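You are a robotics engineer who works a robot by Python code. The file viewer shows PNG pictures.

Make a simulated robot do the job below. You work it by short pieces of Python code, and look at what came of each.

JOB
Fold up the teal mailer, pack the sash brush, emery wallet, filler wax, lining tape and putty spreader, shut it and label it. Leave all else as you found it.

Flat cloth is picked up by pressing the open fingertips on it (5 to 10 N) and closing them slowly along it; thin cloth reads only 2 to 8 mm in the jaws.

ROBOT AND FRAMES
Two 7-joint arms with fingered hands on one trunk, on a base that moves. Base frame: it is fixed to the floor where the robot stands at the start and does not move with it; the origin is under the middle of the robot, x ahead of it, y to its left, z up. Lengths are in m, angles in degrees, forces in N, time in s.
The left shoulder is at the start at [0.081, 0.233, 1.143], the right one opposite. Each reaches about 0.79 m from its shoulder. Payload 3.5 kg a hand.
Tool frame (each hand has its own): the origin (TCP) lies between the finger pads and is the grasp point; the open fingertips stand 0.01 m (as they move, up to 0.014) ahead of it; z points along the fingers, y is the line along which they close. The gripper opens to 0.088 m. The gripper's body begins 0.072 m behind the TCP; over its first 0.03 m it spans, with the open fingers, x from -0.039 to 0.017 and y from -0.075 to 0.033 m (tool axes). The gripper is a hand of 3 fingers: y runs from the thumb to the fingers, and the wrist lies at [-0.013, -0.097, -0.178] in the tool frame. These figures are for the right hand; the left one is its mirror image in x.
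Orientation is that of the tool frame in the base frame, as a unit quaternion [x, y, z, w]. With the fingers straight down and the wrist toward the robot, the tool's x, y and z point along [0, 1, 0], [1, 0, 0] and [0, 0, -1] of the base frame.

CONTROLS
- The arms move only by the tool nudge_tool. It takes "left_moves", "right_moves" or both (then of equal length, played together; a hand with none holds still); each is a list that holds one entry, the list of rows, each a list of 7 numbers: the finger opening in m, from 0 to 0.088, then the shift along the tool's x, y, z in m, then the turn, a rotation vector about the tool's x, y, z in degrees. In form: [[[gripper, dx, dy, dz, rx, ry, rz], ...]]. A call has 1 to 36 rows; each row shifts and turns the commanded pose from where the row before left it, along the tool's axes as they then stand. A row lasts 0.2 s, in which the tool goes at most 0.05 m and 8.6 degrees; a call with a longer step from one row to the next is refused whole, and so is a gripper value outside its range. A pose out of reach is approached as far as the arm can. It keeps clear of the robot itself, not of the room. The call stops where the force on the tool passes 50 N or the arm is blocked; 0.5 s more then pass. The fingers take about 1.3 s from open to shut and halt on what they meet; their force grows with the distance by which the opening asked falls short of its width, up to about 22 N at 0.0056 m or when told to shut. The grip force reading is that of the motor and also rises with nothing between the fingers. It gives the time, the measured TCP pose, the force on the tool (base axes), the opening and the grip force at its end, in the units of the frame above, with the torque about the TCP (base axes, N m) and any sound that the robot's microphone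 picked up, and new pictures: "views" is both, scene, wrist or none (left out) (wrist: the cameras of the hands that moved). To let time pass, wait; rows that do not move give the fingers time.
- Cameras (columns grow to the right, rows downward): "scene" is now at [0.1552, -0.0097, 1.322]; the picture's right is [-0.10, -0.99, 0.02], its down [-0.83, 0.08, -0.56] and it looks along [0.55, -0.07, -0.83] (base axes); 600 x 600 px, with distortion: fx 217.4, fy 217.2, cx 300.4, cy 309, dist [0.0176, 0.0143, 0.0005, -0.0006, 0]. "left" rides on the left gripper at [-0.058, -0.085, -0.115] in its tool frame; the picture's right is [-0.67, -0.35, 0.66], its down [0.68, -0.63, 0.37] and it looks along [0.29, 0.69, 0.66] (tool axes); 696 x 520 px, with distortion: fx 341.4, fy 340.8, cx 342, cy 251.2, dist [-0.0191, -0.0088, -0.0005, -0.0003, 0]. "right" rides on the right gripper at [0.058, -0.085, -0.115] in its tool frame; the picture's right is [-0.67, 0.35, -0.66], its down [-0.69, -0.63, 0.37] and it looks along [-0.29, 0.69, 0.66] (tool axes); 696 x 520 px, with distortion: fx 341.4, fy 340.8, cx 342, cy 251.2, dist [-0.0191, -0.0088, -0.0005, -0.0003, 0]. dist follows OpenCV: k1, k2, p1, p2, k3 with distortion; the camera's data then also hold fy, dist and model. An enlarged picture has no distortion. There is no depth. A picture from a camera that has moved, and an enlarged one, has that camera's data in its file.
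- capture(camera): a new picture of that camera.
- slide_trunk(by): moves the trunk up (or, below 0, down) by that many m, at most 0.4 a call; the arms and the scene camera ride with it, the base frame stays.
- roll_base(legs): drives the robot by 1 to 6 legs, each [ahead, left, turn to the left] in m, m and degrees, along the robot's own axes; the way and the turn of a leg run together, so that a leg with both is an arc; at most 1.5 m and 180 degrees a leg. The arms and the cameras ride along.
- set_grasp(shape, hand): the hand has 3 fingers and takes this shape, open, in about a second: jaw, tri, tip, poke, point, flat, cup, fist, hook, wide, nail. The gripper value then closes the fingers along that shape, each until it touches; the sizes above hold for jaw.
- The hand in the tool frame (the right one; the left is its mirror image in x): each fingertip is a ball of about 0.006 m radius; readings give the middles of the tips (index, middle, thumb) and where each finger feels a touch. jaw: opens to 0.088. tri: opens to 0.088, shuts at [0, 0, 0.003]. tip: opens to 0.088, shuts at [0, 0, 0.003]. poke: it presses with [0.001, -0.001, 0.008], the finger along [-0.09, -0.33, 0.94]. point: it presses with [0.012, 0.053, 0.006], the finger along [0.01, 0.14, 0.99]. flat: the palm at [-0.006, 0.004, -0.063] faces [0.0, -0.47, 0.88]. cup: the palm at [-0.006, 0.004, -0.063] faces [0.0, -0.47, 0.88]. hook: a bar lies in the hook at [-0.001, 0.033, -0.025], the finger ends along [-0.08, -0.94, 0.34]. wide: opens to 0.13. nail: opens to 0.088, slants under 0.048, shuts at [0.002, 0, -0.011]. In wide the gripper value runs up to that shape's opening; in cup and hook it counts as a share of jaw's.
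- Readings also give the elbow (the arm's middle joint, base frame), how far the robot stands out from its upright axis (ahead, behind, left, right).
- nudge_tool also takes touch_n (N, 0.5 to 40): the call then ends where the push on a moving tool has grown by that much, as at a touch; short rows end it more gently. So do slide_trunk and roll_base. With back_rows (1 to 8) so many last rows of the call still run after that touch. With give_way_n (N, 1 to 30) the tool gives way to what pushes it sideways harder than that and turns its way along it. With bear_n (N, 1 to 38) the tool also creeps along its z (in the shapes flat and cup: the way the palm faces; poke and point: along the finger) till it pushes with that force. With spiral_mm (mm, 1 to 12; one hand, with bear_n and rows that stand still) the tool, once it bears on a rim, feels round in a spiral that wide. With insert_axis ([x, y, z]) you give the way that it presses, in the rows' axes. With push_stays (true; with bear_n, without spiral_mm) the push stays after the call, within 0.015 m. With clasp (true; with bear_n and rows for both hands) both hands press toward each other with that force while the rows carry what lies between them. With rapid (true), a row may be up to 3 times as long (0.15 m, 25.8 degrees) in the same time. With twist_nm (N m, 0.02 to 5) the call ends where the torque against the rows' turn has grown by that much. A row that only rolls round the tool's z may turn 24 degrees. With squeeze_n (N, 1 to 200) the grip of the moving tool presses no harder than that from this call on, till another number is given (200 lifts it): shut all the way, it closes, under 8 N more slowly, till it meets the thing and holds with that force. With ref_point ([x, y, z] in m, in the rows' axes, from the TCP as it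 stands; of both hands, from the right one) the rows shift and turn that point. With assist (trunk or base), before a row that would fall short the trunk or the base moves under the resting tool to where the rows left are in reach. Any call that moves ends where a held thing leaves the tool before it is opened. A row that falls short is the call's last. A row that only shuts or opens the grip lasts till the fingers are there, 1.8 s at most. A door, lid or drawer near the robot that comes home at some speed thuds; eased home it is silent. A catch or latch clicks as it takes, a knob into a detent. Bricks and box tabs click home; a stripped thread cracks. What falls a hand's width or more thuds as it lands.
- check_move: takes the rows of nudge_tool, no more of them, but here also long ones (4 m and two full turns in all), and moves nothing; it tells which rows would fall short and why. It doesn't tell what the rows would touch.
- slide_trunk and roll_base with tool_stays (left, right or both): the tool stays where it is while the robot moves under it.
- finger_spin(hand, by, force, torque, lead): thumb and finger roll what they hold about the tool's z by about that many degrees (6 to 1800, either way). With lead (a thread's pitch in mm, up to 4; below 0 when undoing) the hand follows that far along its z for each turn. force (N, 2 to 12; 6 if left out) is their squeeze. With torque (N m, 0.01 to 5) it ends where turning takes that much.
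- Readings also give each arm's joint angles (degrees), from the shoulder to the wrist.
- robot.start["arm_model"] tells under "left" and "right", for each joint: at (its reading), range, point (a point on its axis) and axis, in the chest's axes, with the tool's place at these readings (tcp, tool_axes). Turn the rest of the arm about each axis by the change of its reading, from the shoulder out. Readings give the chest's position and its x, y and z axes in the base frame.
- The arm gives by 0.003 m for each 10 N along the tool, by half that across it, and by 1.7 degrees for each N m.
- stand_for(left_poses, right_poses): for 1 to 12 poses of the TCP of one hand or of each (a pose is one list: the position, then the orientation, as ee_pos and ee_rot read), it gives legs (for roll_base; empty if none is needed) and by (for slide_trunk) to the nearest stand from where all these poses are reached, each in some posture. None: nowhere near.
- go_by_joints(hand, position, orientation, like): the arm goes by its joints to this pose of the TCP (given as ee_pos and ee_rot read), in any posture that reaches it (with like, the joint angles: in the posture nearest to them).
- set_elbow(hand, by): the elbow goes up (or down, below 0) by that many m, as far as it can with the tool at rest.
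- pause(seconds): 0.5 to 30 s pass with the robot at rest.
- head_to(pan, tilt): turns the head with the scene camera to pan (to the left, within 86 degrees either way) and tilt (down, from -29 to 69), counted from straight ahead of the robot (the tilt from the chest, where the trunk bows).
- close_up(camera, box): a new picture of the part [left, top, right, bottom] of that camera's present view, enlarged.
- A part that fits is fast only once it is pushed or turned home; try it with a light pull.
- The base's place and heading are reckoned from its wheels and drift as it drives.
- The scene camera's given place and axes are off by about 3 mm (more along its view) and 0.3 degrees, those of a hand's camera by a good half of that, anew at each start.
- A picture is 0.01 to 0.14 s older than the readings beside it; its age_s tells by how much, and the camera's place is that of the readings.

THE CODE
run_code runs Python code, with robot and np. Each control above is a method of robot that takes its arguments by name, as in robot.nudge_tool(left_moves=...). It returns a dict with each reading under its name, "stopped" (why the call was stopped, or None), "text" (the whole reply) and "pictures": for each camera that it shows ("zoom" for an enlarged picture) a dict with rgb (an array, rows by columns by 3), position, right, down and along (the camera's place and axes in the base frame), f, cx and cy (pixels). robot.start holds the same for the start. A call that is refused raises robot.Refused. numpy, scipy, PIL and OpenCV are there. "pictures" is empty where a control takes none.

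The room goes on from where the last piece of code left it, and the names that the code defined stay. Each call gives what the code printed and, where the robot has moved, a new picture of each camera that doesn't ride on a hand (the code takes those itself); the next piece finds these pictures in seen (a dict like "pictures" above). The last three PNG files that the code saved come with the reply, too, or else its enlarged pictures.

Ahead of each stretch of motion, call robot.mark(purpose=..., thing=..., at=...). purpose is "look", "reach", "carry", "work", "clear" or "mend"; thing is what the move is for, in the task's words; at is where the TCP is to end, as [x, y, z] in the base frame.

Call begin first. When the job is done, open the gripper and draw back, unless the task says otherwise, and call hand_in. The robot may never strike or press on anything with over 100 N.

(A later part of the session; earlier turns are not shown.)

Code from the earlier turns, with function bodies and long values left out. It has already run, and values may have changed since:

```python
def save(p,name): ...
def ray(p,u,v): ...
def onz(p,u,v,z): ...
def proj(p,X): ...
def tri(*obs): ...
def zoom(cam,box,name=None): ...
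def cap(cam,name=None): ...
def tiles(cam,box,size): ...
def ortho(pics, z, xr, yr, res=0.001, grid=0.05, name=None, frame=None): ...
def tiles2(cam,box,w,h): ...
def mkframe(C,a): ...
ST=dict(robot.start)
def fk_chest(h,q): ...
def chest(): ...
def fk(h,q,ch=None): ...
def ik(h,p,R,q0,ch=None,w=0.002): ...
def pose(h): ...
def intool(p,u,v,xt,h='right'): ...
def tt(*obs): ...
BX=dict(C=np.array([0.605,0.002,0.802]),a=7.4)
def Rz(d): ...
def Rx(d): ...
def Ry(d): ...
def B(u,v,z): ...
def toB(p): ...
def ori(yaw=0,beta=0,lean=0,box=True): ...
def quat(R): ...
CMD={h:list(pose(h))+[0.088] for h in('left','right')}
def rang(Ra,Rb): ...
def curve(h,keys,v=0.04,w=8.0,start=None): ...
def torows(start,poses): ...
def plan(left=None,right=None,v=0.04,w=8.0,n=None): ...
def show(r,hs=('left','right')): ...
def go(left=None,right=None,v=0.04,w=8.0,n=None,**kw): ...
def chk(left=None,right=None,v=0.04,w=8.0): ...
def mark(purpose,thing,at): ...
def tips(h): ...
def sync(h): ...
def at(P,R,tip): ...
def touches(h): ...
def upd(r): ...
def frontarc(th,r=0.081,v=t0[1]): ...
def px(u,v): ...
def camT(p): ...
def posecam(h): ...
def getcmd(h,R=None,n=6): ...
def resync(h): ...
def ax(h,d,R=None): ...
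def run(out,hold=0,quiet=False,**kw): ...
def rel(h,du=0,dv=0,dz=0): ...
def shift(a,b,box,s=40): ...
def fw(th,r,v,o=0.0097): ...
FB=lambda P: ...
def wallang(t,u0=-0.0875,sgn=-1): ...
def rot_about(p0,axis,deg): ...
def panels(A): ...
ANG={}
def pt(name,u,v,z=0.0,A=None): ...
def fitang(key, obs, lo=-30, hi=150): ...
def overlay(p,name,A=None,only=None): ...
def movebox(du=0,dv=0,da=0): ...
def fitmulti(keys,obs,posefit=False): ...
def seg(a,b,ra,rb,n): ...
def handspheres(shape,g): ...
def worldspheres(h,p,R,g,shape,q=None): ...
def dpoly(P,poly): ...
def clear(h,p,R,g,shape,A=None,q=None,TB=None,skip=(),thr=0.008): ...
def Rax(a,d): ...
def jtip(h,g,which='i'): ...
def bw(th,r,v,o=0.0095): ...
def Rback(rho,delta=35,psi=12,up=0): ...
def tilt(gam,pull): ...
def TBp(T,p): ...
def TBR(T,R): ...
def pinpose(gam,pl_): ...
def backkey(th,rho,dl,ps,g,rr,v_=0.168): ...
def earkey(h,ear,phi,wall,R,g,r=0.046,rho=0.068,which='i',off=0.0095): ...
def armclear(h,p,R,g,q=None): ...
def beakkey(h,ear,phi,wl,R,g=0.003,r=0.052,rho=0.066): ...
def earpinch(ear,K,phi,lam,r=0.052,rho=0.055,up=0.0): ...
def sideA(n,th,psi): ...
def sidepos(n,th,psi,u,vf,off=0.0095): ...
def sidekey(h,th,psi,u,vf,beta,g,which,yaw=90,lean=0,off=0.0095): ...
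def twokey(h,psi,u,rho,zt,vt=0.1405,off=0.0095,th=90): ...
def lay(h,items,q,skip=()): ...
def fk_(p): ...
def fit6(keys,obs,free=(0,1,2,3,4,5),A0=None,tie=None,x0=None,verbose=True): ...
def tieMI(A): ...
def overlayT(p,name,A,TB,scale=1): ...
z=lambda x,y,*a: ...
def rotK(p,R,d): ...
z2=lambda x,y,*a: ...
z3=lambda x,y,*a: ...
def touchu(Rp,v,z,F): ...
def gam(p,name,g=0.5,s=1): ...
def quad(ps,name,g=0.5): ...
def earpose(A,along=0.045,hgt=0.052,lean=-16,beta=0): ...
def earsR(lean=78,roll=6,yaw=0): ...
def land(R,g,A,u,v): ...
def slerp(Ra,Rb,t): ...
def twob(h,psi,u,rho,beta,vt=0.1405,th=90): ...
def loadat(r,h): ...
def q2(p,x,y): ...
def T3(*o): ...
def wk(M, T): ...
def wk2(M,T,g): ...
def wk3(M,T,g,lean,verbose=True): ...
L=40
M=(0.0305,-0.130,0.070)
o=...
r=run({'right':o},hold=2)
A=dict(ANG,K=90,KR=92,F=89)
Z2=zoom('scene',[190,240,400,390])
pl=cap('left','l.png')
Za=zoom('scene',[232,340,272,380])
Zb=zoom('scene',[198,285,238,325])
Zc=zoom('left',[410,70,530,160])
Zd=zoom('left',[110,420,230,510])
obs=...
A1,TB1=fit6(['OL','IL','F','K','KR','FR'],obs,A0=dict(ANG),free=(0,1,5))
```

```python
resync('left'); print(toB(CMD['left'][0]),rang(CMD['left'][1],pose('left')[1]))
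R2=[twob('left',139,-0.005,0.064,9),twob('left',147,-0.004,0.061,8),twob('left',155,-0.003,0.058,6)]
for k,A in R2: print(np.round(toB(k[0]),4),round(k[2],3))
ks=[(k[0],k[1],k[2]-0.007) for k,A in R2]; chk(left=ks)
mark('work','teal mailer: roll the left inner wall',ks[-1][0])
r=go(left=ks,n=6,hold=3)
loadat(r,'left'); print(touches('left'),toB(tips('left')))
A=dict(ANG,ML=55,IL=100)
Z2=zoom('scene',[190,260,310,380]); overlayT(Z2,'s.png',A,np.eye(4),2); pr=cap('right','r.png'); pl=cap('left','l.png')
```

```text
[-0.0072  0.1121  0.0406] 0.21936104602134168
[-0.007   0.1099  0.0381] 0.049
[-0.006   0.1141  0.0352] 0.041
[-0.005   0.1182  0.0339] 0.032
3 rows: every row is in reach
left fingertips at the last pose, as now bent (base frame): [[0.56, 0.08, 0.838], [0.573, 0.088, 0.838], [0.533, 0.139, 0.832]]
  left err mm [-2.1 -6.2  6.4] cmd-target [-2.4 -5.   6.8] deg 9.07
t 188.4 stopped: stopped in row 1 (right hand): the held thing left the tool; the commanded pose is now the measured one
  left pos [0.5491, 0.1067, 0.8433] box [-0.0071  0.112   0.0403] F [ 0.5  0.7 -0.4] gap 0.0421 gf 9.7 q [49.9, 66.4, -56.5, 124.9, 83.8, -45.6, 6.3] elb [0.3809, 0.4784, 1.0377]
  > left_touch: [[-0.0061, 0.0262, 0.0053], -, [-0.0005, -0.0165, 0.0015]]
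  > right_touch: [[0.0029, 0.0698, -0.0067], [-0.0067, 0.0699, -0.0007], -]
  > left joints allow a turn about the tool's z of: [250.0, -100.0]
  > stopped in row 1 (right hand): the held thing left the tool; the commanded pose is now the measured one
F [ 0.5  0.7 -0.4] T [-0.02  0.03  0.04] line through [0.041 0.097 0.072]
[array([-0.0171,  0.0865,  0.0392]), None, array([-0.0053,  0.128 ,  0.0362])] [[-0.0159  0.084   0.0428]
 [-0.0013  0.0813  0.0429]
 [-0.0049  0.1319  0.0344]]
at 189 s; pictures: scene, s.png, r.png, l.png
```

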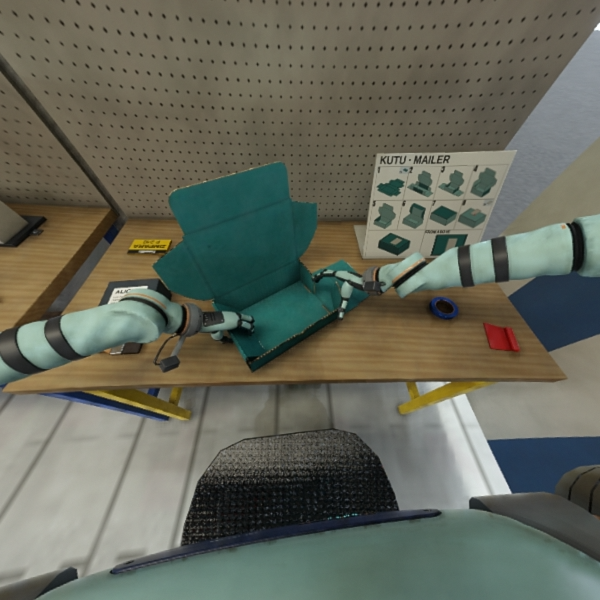

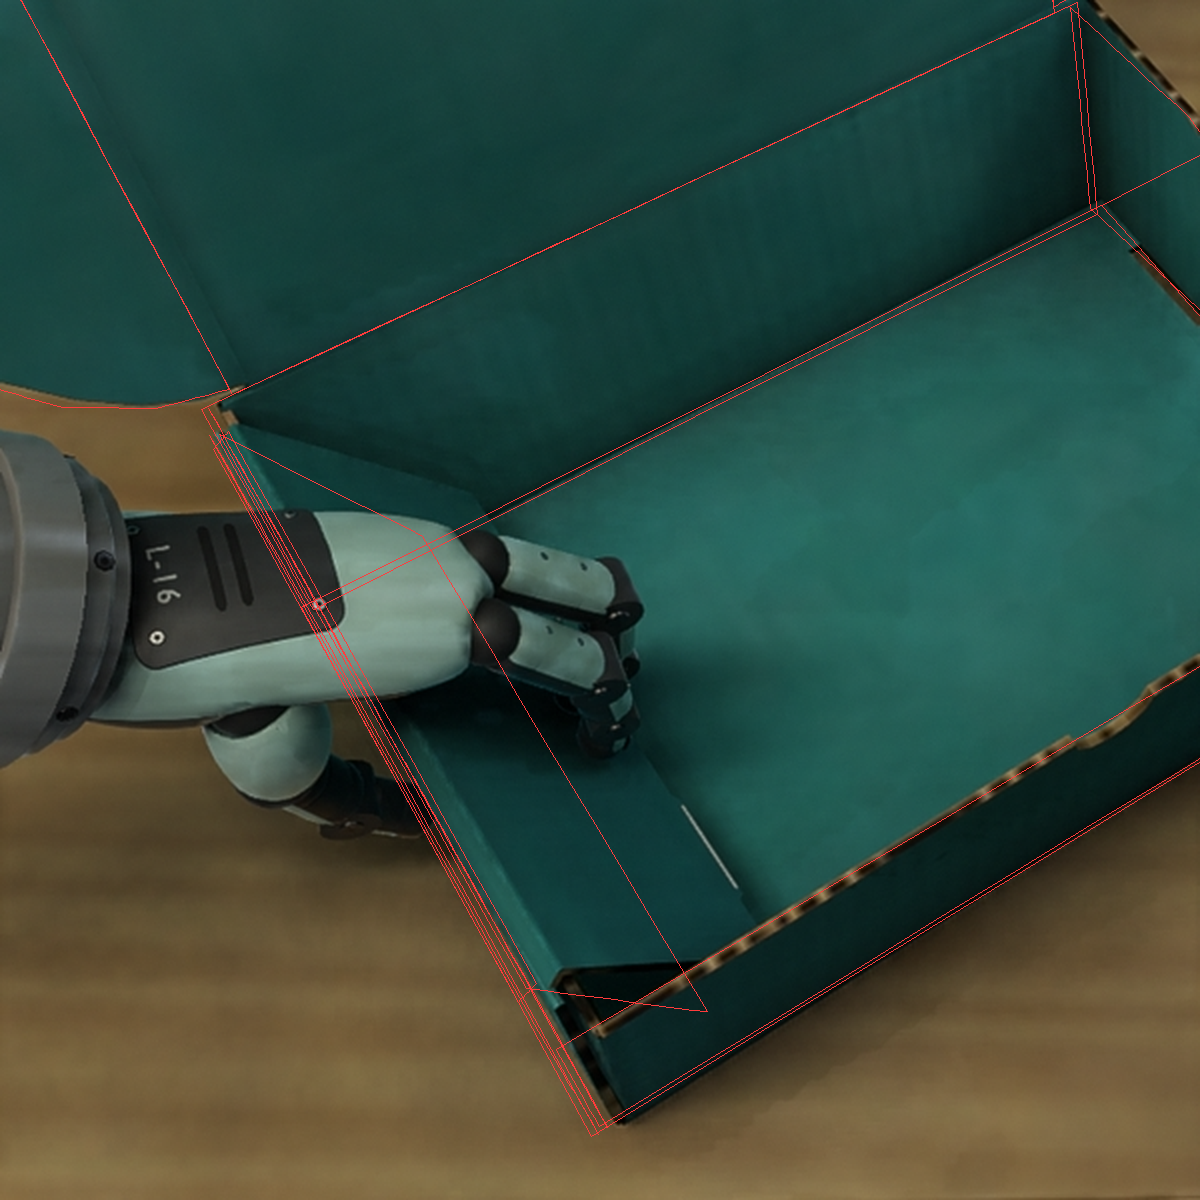

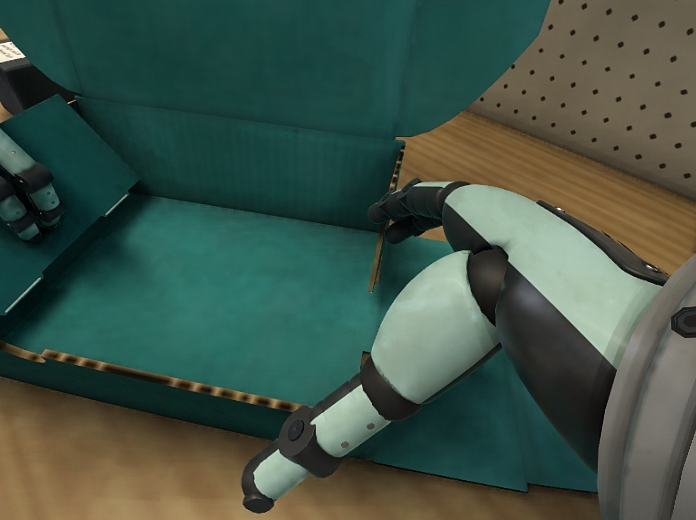

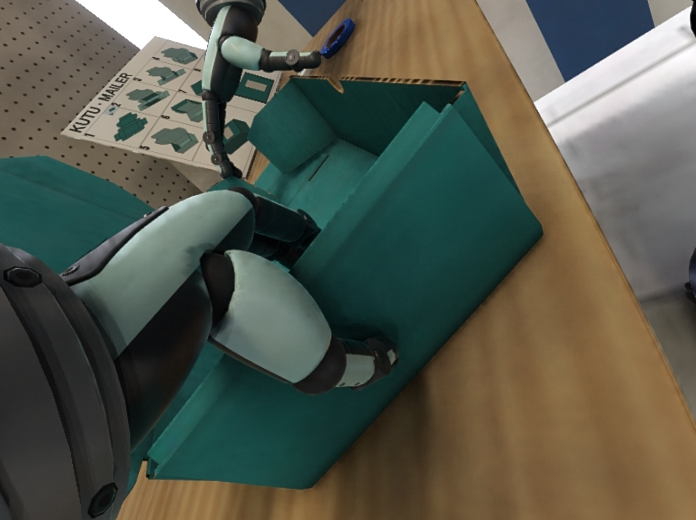

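```python
CMD['left'][1]=pose('left')[1]; CMD['left'][2]=0.042; resync('left'); CMD['right'][1]=pose('right')[1]; resync('right')
pr_=rel('right',-0.006,-0.004,0.034)
Rl=pose('left')[1]; a_=np.degrees(np.arctan2(Rl[1,0],Rl[0,0])); tl=tips('left')[2]
BXold=dict(C=BX['C'].copy(),a=BX['a']); BX['a']=a_; c=tl-Rz(a_)@np.array([-0.005,0.1395,0]); BX['C']=np.array([c[0],c[1],0.803]); print(BX,toB(tips('left')))
R2=[twob('left',143,-0.003,0.060,10,vt=0.1395),twob('left',150,-0.003,0.058,8,vt=0.138),twob('left',158,-0.003,0.056,6,vt=0.136)]
for k,A in R2: print(np.round(toB(k[0]),4),round(k[2],3))
oR=plan(right=[(pr_,None,0.13)],n=3)['right']; oR=[(p,R,0.13) for p,R,g in oR]
oL=[(CMD['left'][0],CMD['left'][1],0.038)]*2+[(p,R,g-0.007) for p,R,g in plan(left=[k for k,A in R2],n=6)['left']]
oR+= [oR[-1]]*(len(oL)-3)
r=run({'left':oL,'right':oR},hold=2)
loadat(r,'left'); print(touches('left'),toB(tips('left')))
Z2=zoom('scene',[190,240,400,390]); gam(Z2,'s.png',0.7,2); pr=cap('right','r.png'); pl=cap('left','l.png')
```

```text
{'C': array([ 0.5935, -0.0043,  0.803 ]), 'a': np.float64(19.751035341588103)} [[-0.0088  0.0904  0.0428]
 [ 0.006   0.0899  0.0429]
 [-0.005   0.1395  0.0344]]
[-0.005   0.1124  0.038 ] 0.043
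[-0.005   0.115   0.0361] 0.034
[-0.005   0.1178  0.0345] 0.024
  left err mm [ 0.6 -3.7  2.1] cmd-target [ 0.4 -1.5  0.7] deg 0.56
  right err mm [-0.8 -0.6 -0.2] cmd-target [-0.1 -0.3  0.6] deg 0.0
t 190.8 stopped: None
  left pos [0.5508, 0.1016, 0.8396] box [-0.0044  0.1141  0.0366] F [-0.3 -1.8  2.7] gap 0.03 gf 22.2 q [52.0, 64.5, -57.9, 124.3, 82.8, -49.4, 10.2] elb [0.387, 0.4704, 1.0372]
  right pos [0.6164, -0.1197, 0.9047] box [-0.0175 -0.1163  0.1017] F [ 0.2 -0.5 -0.7] gap 0.13 gf 0.0 q [105.5, 72.3, -120.0, 116.2, 33.5, 0.1, 113.1] elb [0.4266, -0.4462, 1.2172]
  > left_mean force: [0.09, -1.22, 3.5]
  > left_touch: [[-0.0047, 0.022, 0.0038], [0.008, 0.0199, 0.006], [0.0004, -0.0117, 0.0016]]
  > right_mean force: [-0.08, 0.28, -0.16]
  > left joints allow a turn about the tool's z of: [250.0, -90.0]
  > right joints allow a turn about the tool's z of: [40.0, -360.0]
F [-0.3 -1.8  2.7] T [-0.17 -0.    0.  ] line through [-0.004  0.071  0.008]
[array([-0.0091,  0.0918,  0.0353]), array([0.0036, 0.0937, 0.0329]), array([-0.004 ,  0.1256,  0.0337])] [[-0.0094  0.0892  0.0361]
 [ 0.0046  0.091   0.0369]
 [-0.0045  0.1288  0.0322]]
at 191 s; pictures: scene, s.png, r.png, l.png
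```

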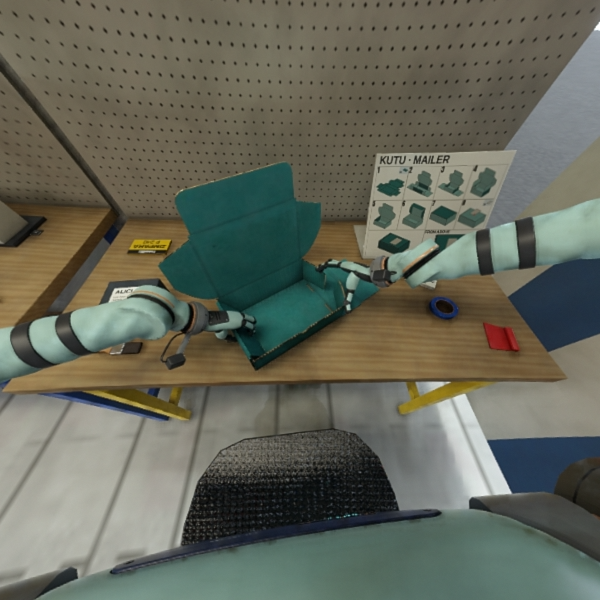

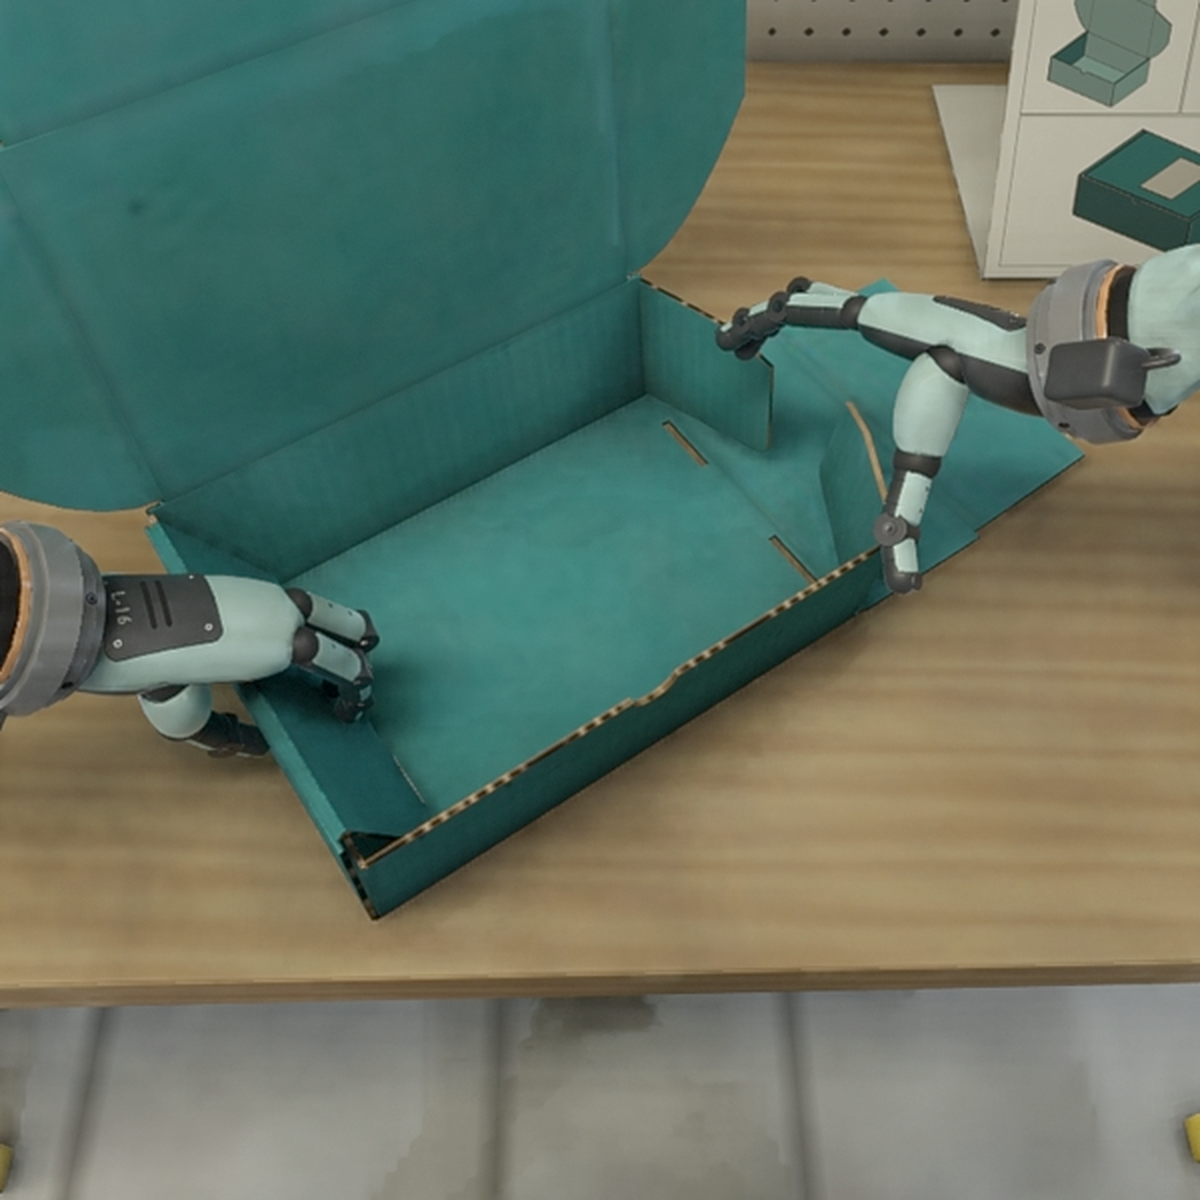

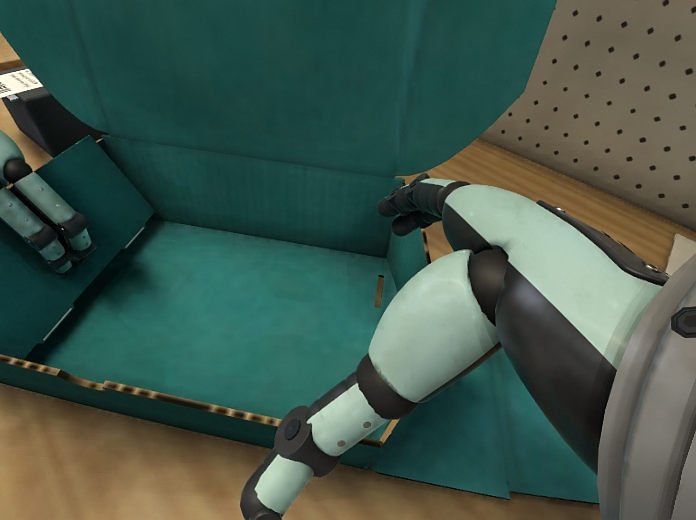

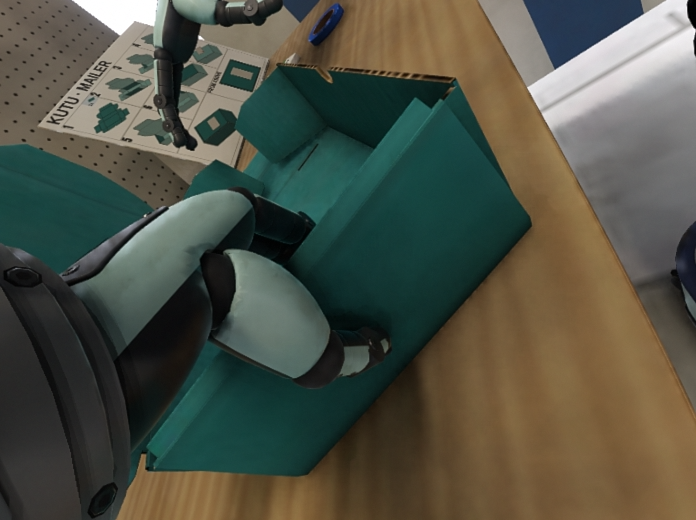

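```python
Za=zoom('scene',[240,335,280,375]); Zb=zoom('scene',[205,285,245,325]); Zc=zoom('left',[380,60,500,150]); Zd=zoom('left',[110,400,230,490]); quad([Za,Zb,Zc,Zd],'r.png',0.6)
obs=[z2(341,853,'OL',-.0875,.215,-.003),z2(363,866,'F',-.168,.13,-.0015),z2(376,918,'base',-.089,.132,-.003),z2(884,279,'IR',.081,-.299),z2(1084,457,'IR',-.081,-.299),z2(978,539,'OR',-.0875,-.215),z2(667,422,'base',.064,-.127),z2(705,464,'base',.028,-.127),z2(772,537,'base',-.028,-.127),z2(149,510,'K',.168,.13,-.0015),z2(639,277,'K',.168,-.13,-.0015),z2(768,450,'KR',.0895,-.212,-.0015),z2(850,402,'FR',-.15,-.212,-.0015),z2(820,470,'FR',-.0895,-.212,0),z2(746,96,'WR',.243,-.194),z2(398,757,'IL',-.028,.301,-.003),z2(425,804,'IL',-.062,.301,-.003),
 (pl,456,78,'F',-.168,.13,-.003),(pl,443,99,'OL',-.0875,.215,-.003),(pl,532,224,'base',-.0875,.1325,-.003),(pl,306,475,'base',.0875,.1325,-.003),(pl,153,470,'OL',.0875,.215,-.003),(pl,279,64,'F',-.168,-.13,-.0015),(pl,235,129,'FR',-.15,-.212,-.0015)]
BX.update(BXold)
A1,TB1=fit6(['OL','IL','F','K','KR','FR'],obs,A0=dict(ANG,ML=45,IL=110))
```

```text
{'OL': 89.7, 'IL': 109.6, 'F': 83.4, 'K': 82.1, 'KR': 73.2, 'FR': 62.1} pose mm/deg [  0.4 -17.   -2.2   0.2  -0.1   0.9] 
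res [[0.3, -1.8], [1.1, -0.7], [3.1, 1.4], [-0.3, 0.2], [0.1, -0.8], [0.6, -1.8], [-0.1, -0.1], [0.9, 0.5], [0.3, -0.4], [0.6, -0.9], [-0.4, -1.3], [0.8, 0.7], [0.1, 1.8], [-0.4, 2.1], [0.2, 0.4], [-4.1, -4.6], [1.1, 1.0], [1.8, -0.4], [0.0, 0.5], [1.4, 1.1], [0.6, 2.0], [-1.3, 0.5], [-2.0, 0.2], [0.8, -0.6]]
at 191 s; pictures: r.png
```

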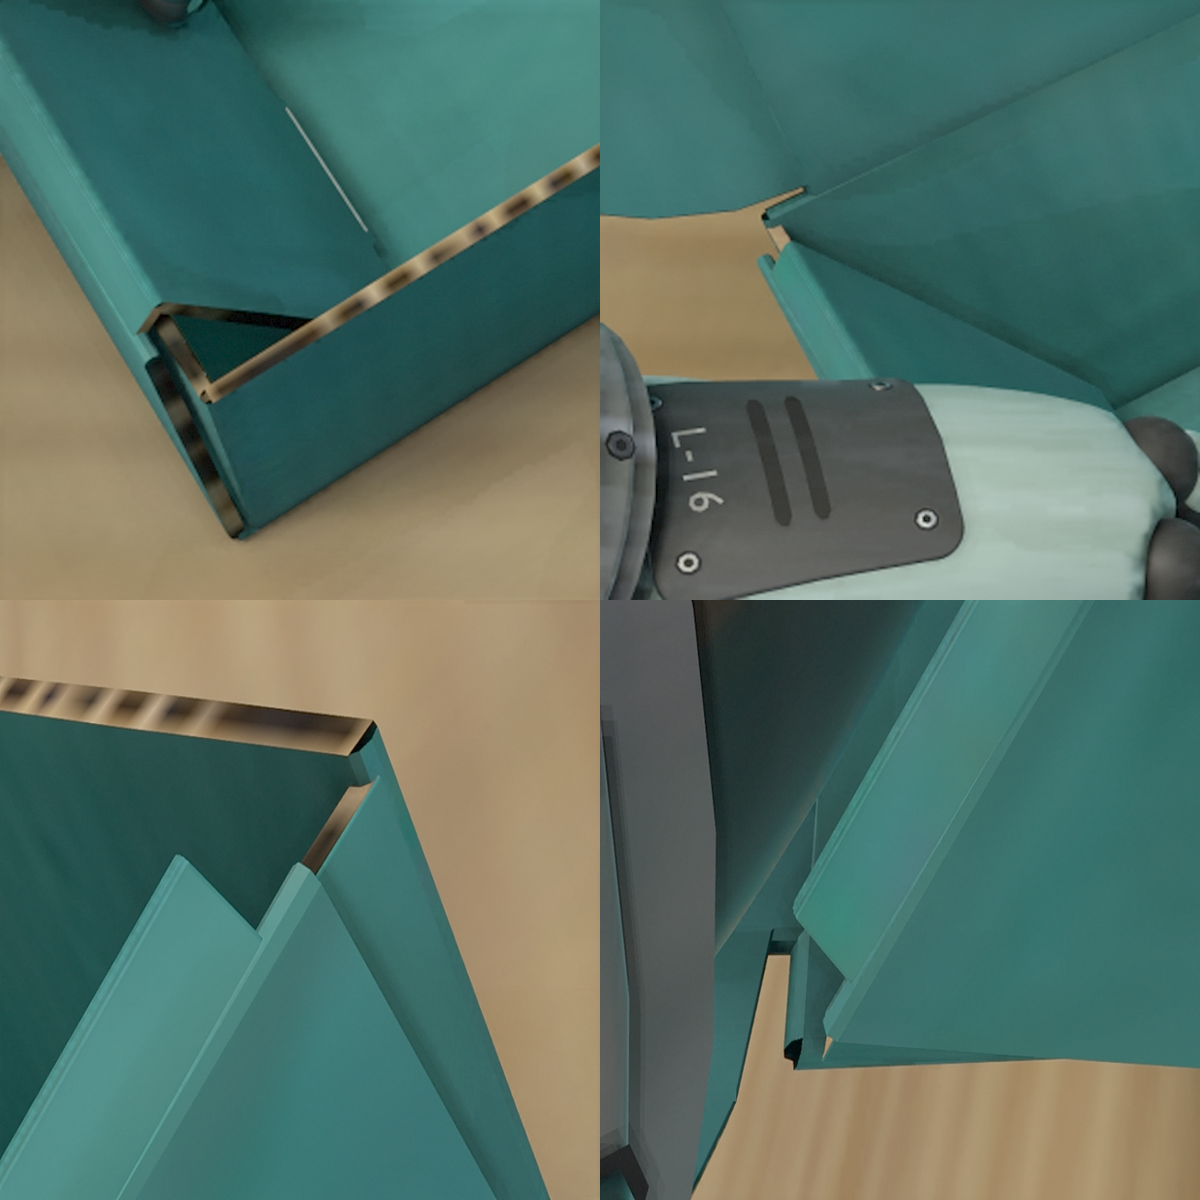

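```python
A1,TB1=fit6(['OL','IL','F','K','KR','FR'],[o for o in obs if o[4]!=-.028 or o[3]!='IL'],A0=dict(ANG,ML=45,IL=110),free=(0,1,5),verbose=False)
ANG.update({k:float(v) for k,v in A1.items()}); movebox(TB1[0,3],TB1[1,3],np.degrees(np.arctan2(TB1[1,0],TB1[0,0]))); print(ANG)
for nm,a,b in [('ridge F',q2(Za,159,304),q2(Zc,181,854)),('rim low F',q2(Za,138,331),q2(Zc,261,938)),('outer top F',q2(Za,145,364),q2(Zc,322,880)),('front wall top',q2(Za,209,403),q2(Zc,374,722)),('ridge K',q2(Zb,792,243),q2(Zd,794,912)),('rim low K',q2(Zb,773,268),q2(Zd,853,983)),('outer top K',q2(Zb,758,262),q2(Zd,836,1040))]: print(nm,T3(a,b))
print('left tips',toB(tips('left')),touches('left'),sep='\n')
r=upd(robot.pause(seconds=0.5)); print(r['left_finger_gap'],r['left_grasp_force'],r['left_wrist_force'])
```

```text
box {'C': array([ 0.6156, -0.0026,  0.803 ]), 'a': np.float64(29.10763025885795)}
{'F': 84.41974105255717, 'FL': 90.0, 'FR': 61.52648359246518, 'K': 82.85092941608505, 'lid': 0.608669223148542, 'WL': -0.8086177413124873, 'WR': 2.3706077423217278, 'KL': 90.0, 'KR': 73.00028217334783, 'tuck': 2.6, 'OL': 90.30097203211808, 'ML': 45.0, 'IL': 108.9751432692263, 'MR': 0.0}
ridge F (array([-0.0836,  0.1288,  0.0844]), array([0.8, 0.8]))
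rim low F (array([-0.0834,  0.1329,  0.0794]), array([0.6, 0.6]))
outer top F (array([-0.0877,  0.1342,  0.0785]), array([0.8, 0.8]))
front wall top (array([-0.0971,  0.1293,  0.0775]), array([1., 1.]))
ridge K (array([0.0821, 0.1287, 0.085 ]), array([1.3, 1.3]))
rim low K (array([0.083 , 0.1328, 0.0797]), array([1.8, 1.8]))
outer top K (array([0.0859, 0.1343, 0.0794]), array([1.7, 1.7]))
left tips
[[-0.015   0.0988  0.0361]
 [-0.0009  0.0983  0.0369]
 [-0.0037  0.1371  0.0322]]
[array([-0.0143,  0.1013,  0.0353]), array([-0.0014,  0.1011,  0.0329]), array([-0.0037,  0.1338,  0.0337])]
0.03 21.7 [-0.3, -1.8, 3.4]
at 191 s; pictures: scene
```

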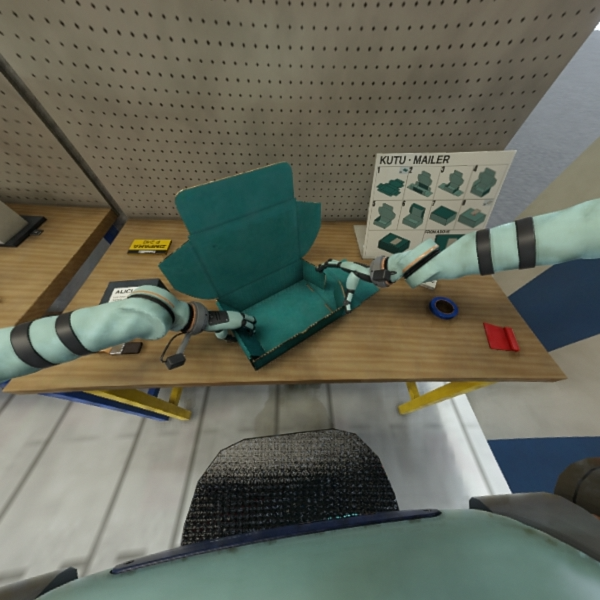

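```python
resync('left'); pl0=CMD['left'][0]
mark('work','teal mailer: press the left inner wall out and down',pl0+[0,0,-0.008])
k=(pl0+Rz(BX['a'])@np.array([0,0.002,0]),ori(-90,4),0.0)
o=[(p,R,0.0) for p,R,g in plan(left=[k],n=4)['left']]
r=run({'left':o},hold=4,bear_n=32,insert_axis=ax('left',[0,0,-1]))
loadat(r,'left'); print(touches('left'),toB(tips('left')))
Z2=zoom('scene',[190,240,400,390]); overlayT(Z2,'s.png',ANG,np.eye(4),2); pr=cap('right','r.png'); pl=cap('left','l.png')
```

```text
left err mm [-3.1 -1.7 -2.6] cmd-target [ -0.2   0.1 -14.6] deg 1.33
t 193.2 stopped: None
  left pos [0.547, 0.1024, 0.8356] box [-0.0089  0.1251  0.0326] F [-3.1 -1.1 31.3] gap 0.0305 gf 21.7 q [50.0, 63.1, -56.9, 126.8, 71.9, -54.0, 27.1] elb [0.3875, 0.464, 1.0298]
  > left_mean force: [-1.89, -2.53, 30.95]
  > left_touch: [[-0.0051, 0.0206, 0.0031], [0.0091, 0.0211, 0.0053], [0.0028, -0.0102, 0.0014]]
  > right_mean force: [0.16, 0.21, 0.13]
  > left joints allow a turn about the tool's z of: [260.0, -90.0]
F [-3.1 -1.1 31.3] T [-0.37 -0.01 -0.12] line through [-0.008  0.113  0.032]
[array([-0.0143,  0.1044,  0.0313]), array([-0.0001,  0.1035,  0.0292]), array([-0.006 ,  0.1351,  0.0303])] [[-0.014   0.1019  0.0325]
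 [-0.0001  0.1009  0.032 ]
 [-0.0055  0.1388  0.0304]]
at 193 s; pictures: scene, s.png, r.png, l.png
```

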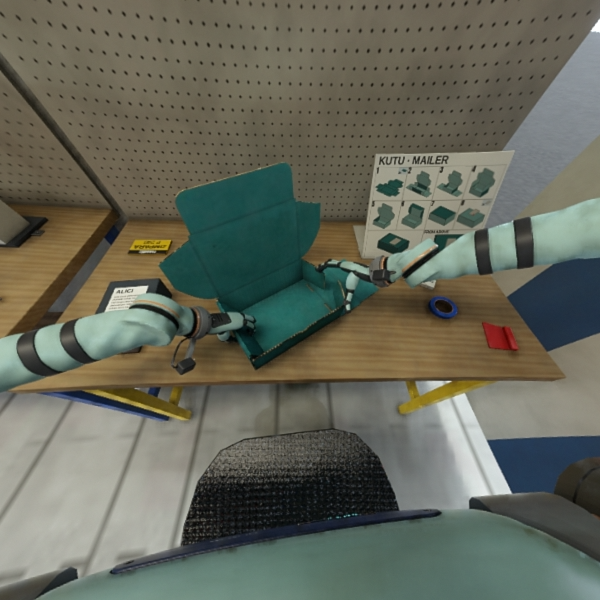

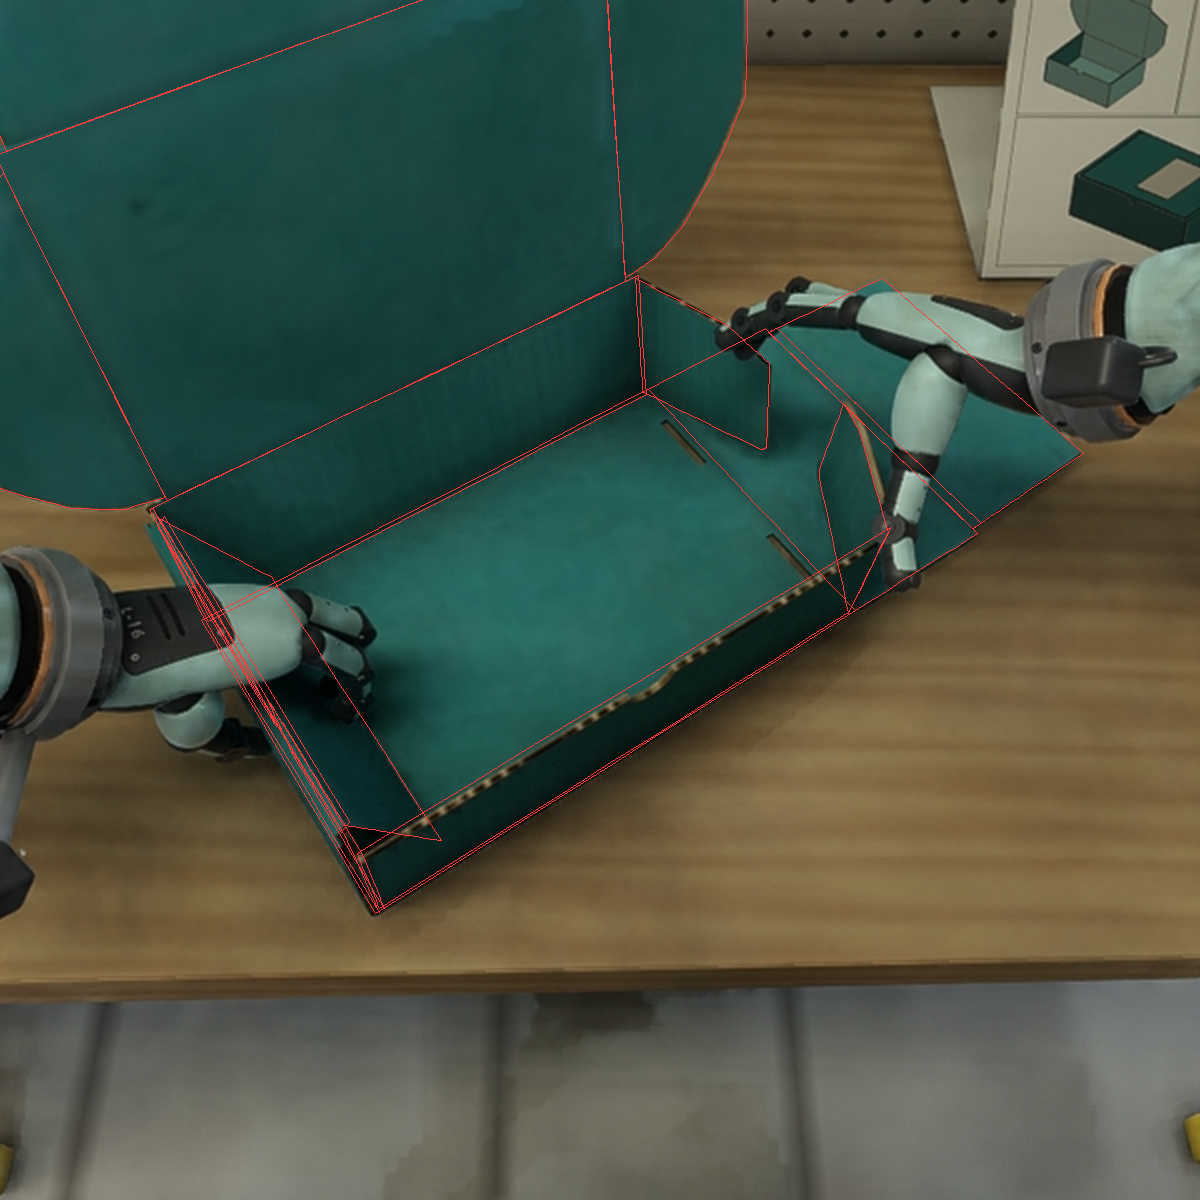

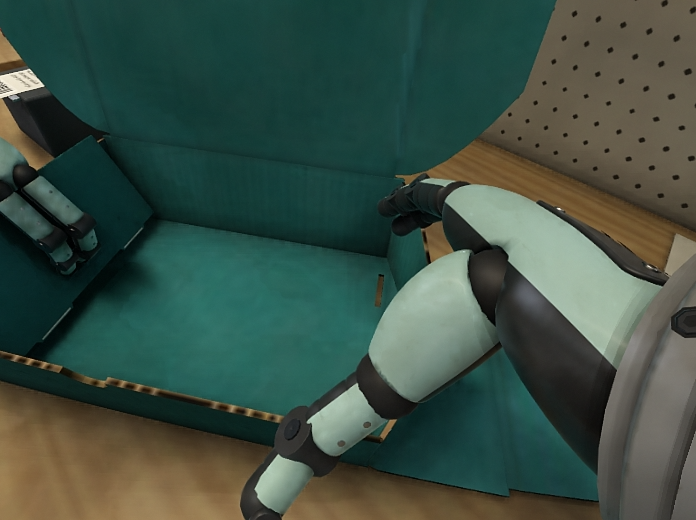

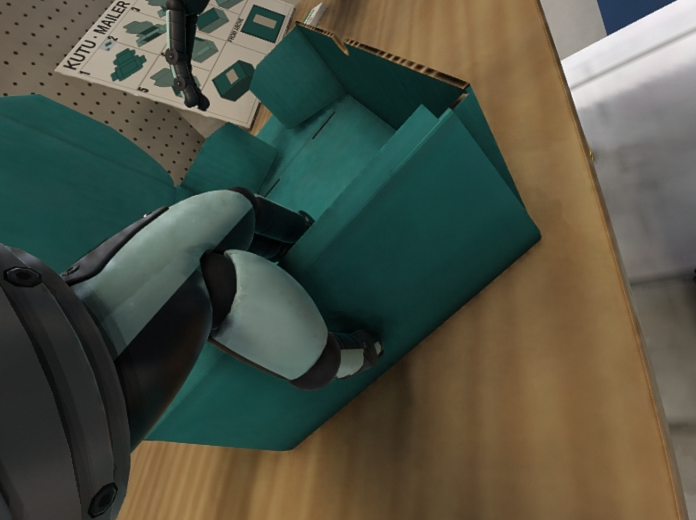

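```python
ANG.update(ML=39,IL=115); resync('right'); resync('left')
Rr=ori(90,-3,-4); g=0.045
def ridgekey(u,v,z,R=Rr,g=g): return (at(B(u,v,z),R,jtip('right',g,'f')),R,g)
kA=ridgekey(-0.066,0.1305,0.097)
ks=[(B(-0.04,-0.04,0.125),slerp(CMD['right'][1],Rr,0.45),0.08),(B(-0.064,0.06,0.12),slerp(CMD['right'][1],Rr,0.88),0.05),kA]
o=plan(right=ks,v=0.035)['right']
ST['right_shape']='jaw'
for k in o: print(np.round(toB(k[0]),3),round(k[2],3),clear('right',k[0],k[1],min(k[2],0.1),'jaw',thr=0.01),armclear('right',k[0],k[1],min(k[2],0.1)))
chk(right=ks+[ridgekey(-0.066,0.122,0.075)])
```

```text
[-0.052 -0.095  0.108] 0.122 [] (0.179, 'itip', 'mprox')
[-0.049 -0.086  0.113] 0.114 [] (0.165, 'itip', 'mprox')
[-0.046 -0.076  0.118] 0.106 [] (0.151, 'itip', 'mprox')
[-0.044 -0.066  0.121] 0.098 [] (0.135, 'itip', 'mprox')
[-0.042 -0.055  0.124] 0.09 [] (0.121, 'itip', 'mprox')
[-0.04  -0.044  0.125] 0.082 [] (0.107, 'itip', 'mprox')
[-0.04  -0.031  0.125] 0.077 [] (0.093, 'itip', 'mprox')
[-0.042 -0.017  0.125] 0.072 [] (0.078, 'itip', 'palm')
[-0.047 -0.002  0.124] 0.067 [] (0.063, 'itip', 'palm')
[-0.052  0.015  0.123] 0.062 [] (0.05, 'itip', 'palm')
[-0.058  0.034  0.122] 0.057 [] (0.036, 'mtip', 'palm')
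[-0.063  0.053  0.121] 0.052 [] (0.026, 'mtip', 'palm')
[-0.066  0.076  0.115] 0.048 [] (0.022, 'mtip', 'palm')
[-0.068  0.102  0.101] 0.045 [(4.0, 'itip', 'ML'), (4.0, 'mtip', 'ML'), (4.7, 'itip', 'IL'), (4.9, 'mtip', 'IL'), (9.5, 'mtip', 'OL'), (9.6, 'itip', 'OL')] (0.025, 'mmid', 'palm')
15 rows: every row is in reach
right fingertips at the last pose, as now bent (base frame): [[0.471, 0.106, 0.89], [0.483, 0.112, 0.89], [0.543, -0.016, 0.899]]
at 193 s; pictures: scene
```

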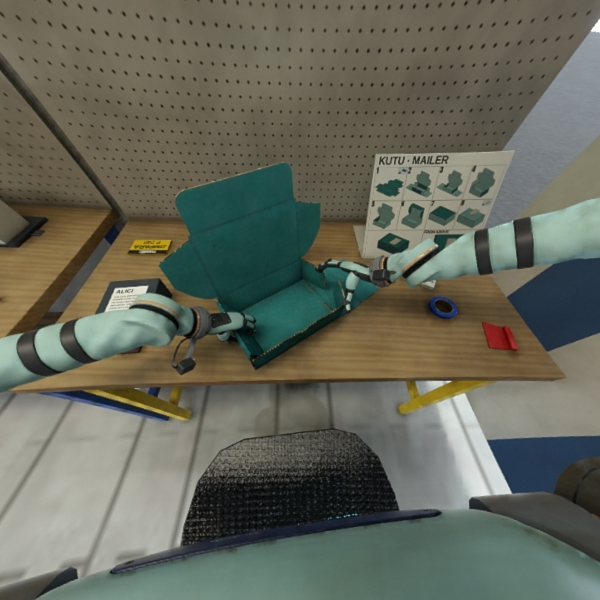

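```python
mark('work','teal mailer: press the left wall\'s top down',ridgekey(-0.066,0.127,0.088)[0])
r=run({'right':o})
print(toB(tips('right')),r['right_fingertips'],r['left_wrist_force'],r['left_finger_gap'])
Za=zoom('scene',[225,315,285,375]); Zc=zoom('left',[330,40,530,190]); Zr=zoom('right',[200,120,500,345]); pr=cap('right'); quad([Za,Zc,Zr,pr],'s.png',0.6)
```

```text
right err mm [-1.7  0.9 -0.6] cmd-target [ 0.3  0.1 -0.7] deg 0.23
t 196.4 stopped: None
  right pos [0.5046, 0.0529, 0.9038] box [-0.07    0.1025  0.1008] F [ 0.2 -0.8  0.6] gap 0.0431 gf 0.1 q [130.4, 29.0, -124.3, 108.0, -8.6, 24.6, 81.0] elb [0.484, -0.2164, 1.2947]
  > left_touch: [[-0.0049, 0.0212, 0.0035], [0.0088, 0.0212, 0.005], [0.0031, -0.0102, 0.0006]]
  > right joints allow a turn about the tool's z of: [100.0, -80.0]
[[-0.0746  0.1294  0.096 ]
 [-0.0614  0.1312  0.0971]
 [-0.0699  0.0759  0.0995]] [[0.0049, 0.0271, 0.0032], [-0.0084, 0.0289, 0.0029], [-0.0001, -0.0265, 0.0026]] [-3.1, -2.8, 29.2] 0.0308
at 196 s; pictures: scene, s.png
```

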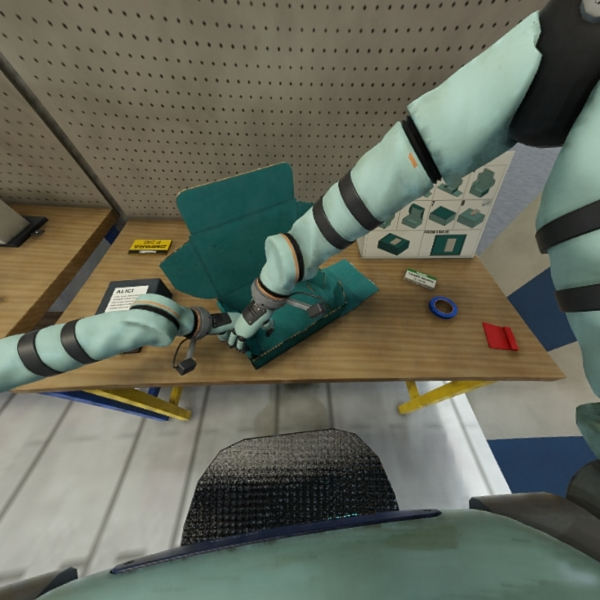

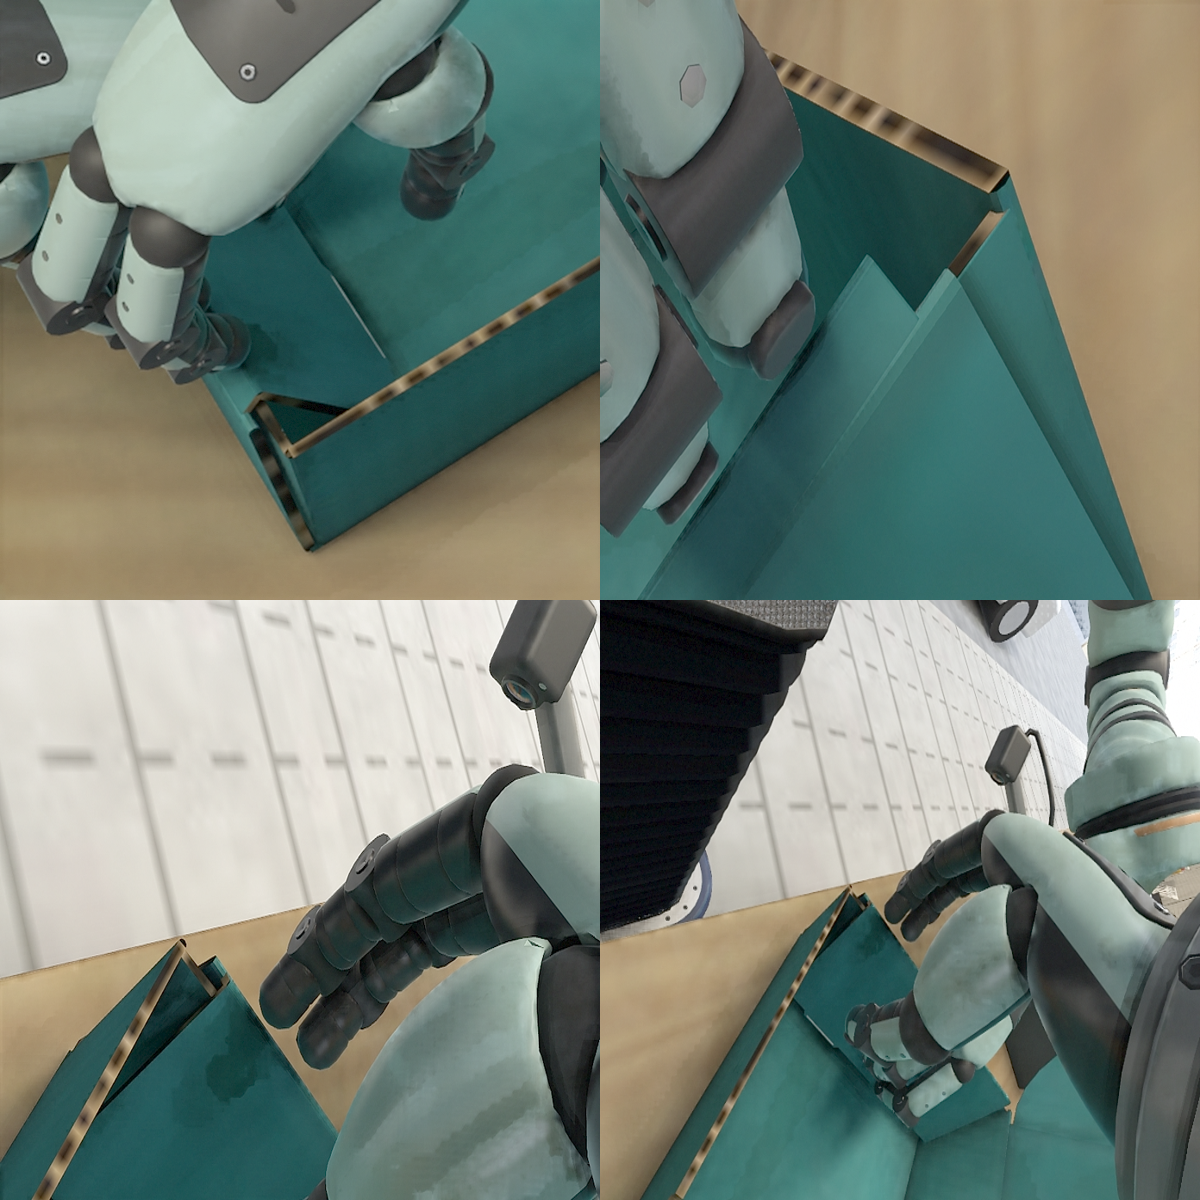

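```python
rg=T3(q2(Za,261,394),q2(Zr,217,990)); it=T3(q2(Za,226,342),q2(Zr,283,1003)); print(rg,it,toB(tips('right'))[0])
off=it[0][1]-rg[0][1]; print('tip outward of ridge by',off)
dv=float(np.clip(0.0015-off,-0.003,0.003))
k=(rel('right',0,dv,-0.005),Rr,g)
r=go(right=[k],n=2,quiet=True)
r=go(right=[(None,None,None)],n=10,bear_n=36,insert_axis=ax('right',[0,-0.3,-0.95]))
loadat(r,'right'); loadat(r,'left'); print(toB(tips('right')),touches('right'),r['left_finger_gap'],r['left_grasp_force'])
Za=zoom('scene',[225,315,285,375]); Zc=zoom('left',[330,40,530,190]); Zr=zoom('right',[200,120,500,345]); pr=cap('right'); quad([Za,Zc,Zr,pr],'s.png',0.6)
```

```text
(array([-0.0823,  0.1285,  0.0798]), array([0.3, 0.3])) (array([-0.0732,  0.1297,  0.0948]), array([1.9, 1.9])) [-0.0746  0.1294  0.096 ]
tip outward of ridge by 0.0012000000000000066
  right err mm [-1.7  2.3 -6.3] cmd-target [ -0.5  -5.6 -20.3] deg 2.02
t 200.5 stopped: None
  right pos [0.504, 0.0546, 0.8924] box [-0.0697  0.1043  0.0894] F [ 0.4 18.  32.8] gap 0.0464 gf 0.1 q [126.6, 29.7, -123.5, 107.1, -8.9, 23.7, 79.0] elb [0.4917, -0.222, 1.2764]
  > left_mean force: [1.83, -5.65, 26.95]
  > left_touch: [[-0.005, 0.0222, 0.003], [0.0079, 0.0219, 0.0042], [0.0031, -0.0092, 0.0008]]
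  > right_mean force: [-5.77, 9.95, 26.34]
  > right_touch: [[0.0063, 0.027, 0.0055], [-0.0067, 0.0283, 0.0091], -]
  > right joints allow a turn about the tool's z of: [110.0, -80.0]
F [ 0.4 18.  32.8] T [ 1.04 -0.14  0.05] line through [-0.066  0.129  0.076]
F [-0.2 -6.8 25.7] T [-0.42 -0.01 -0.08] line through [-0.008  0.108  0.028]
[[-0.0739  0.1336  0.0854]
 [-0.061   0.1331  0.0866]
 [-0.0694  0.0751  0.0873]] [array([-0.0754,  0.1312,  0.0829]), array([-0.0622,  0.1324,  0.0803]), None] 0.0302 22.0
at 201 s; pictures: scene, s.png
```

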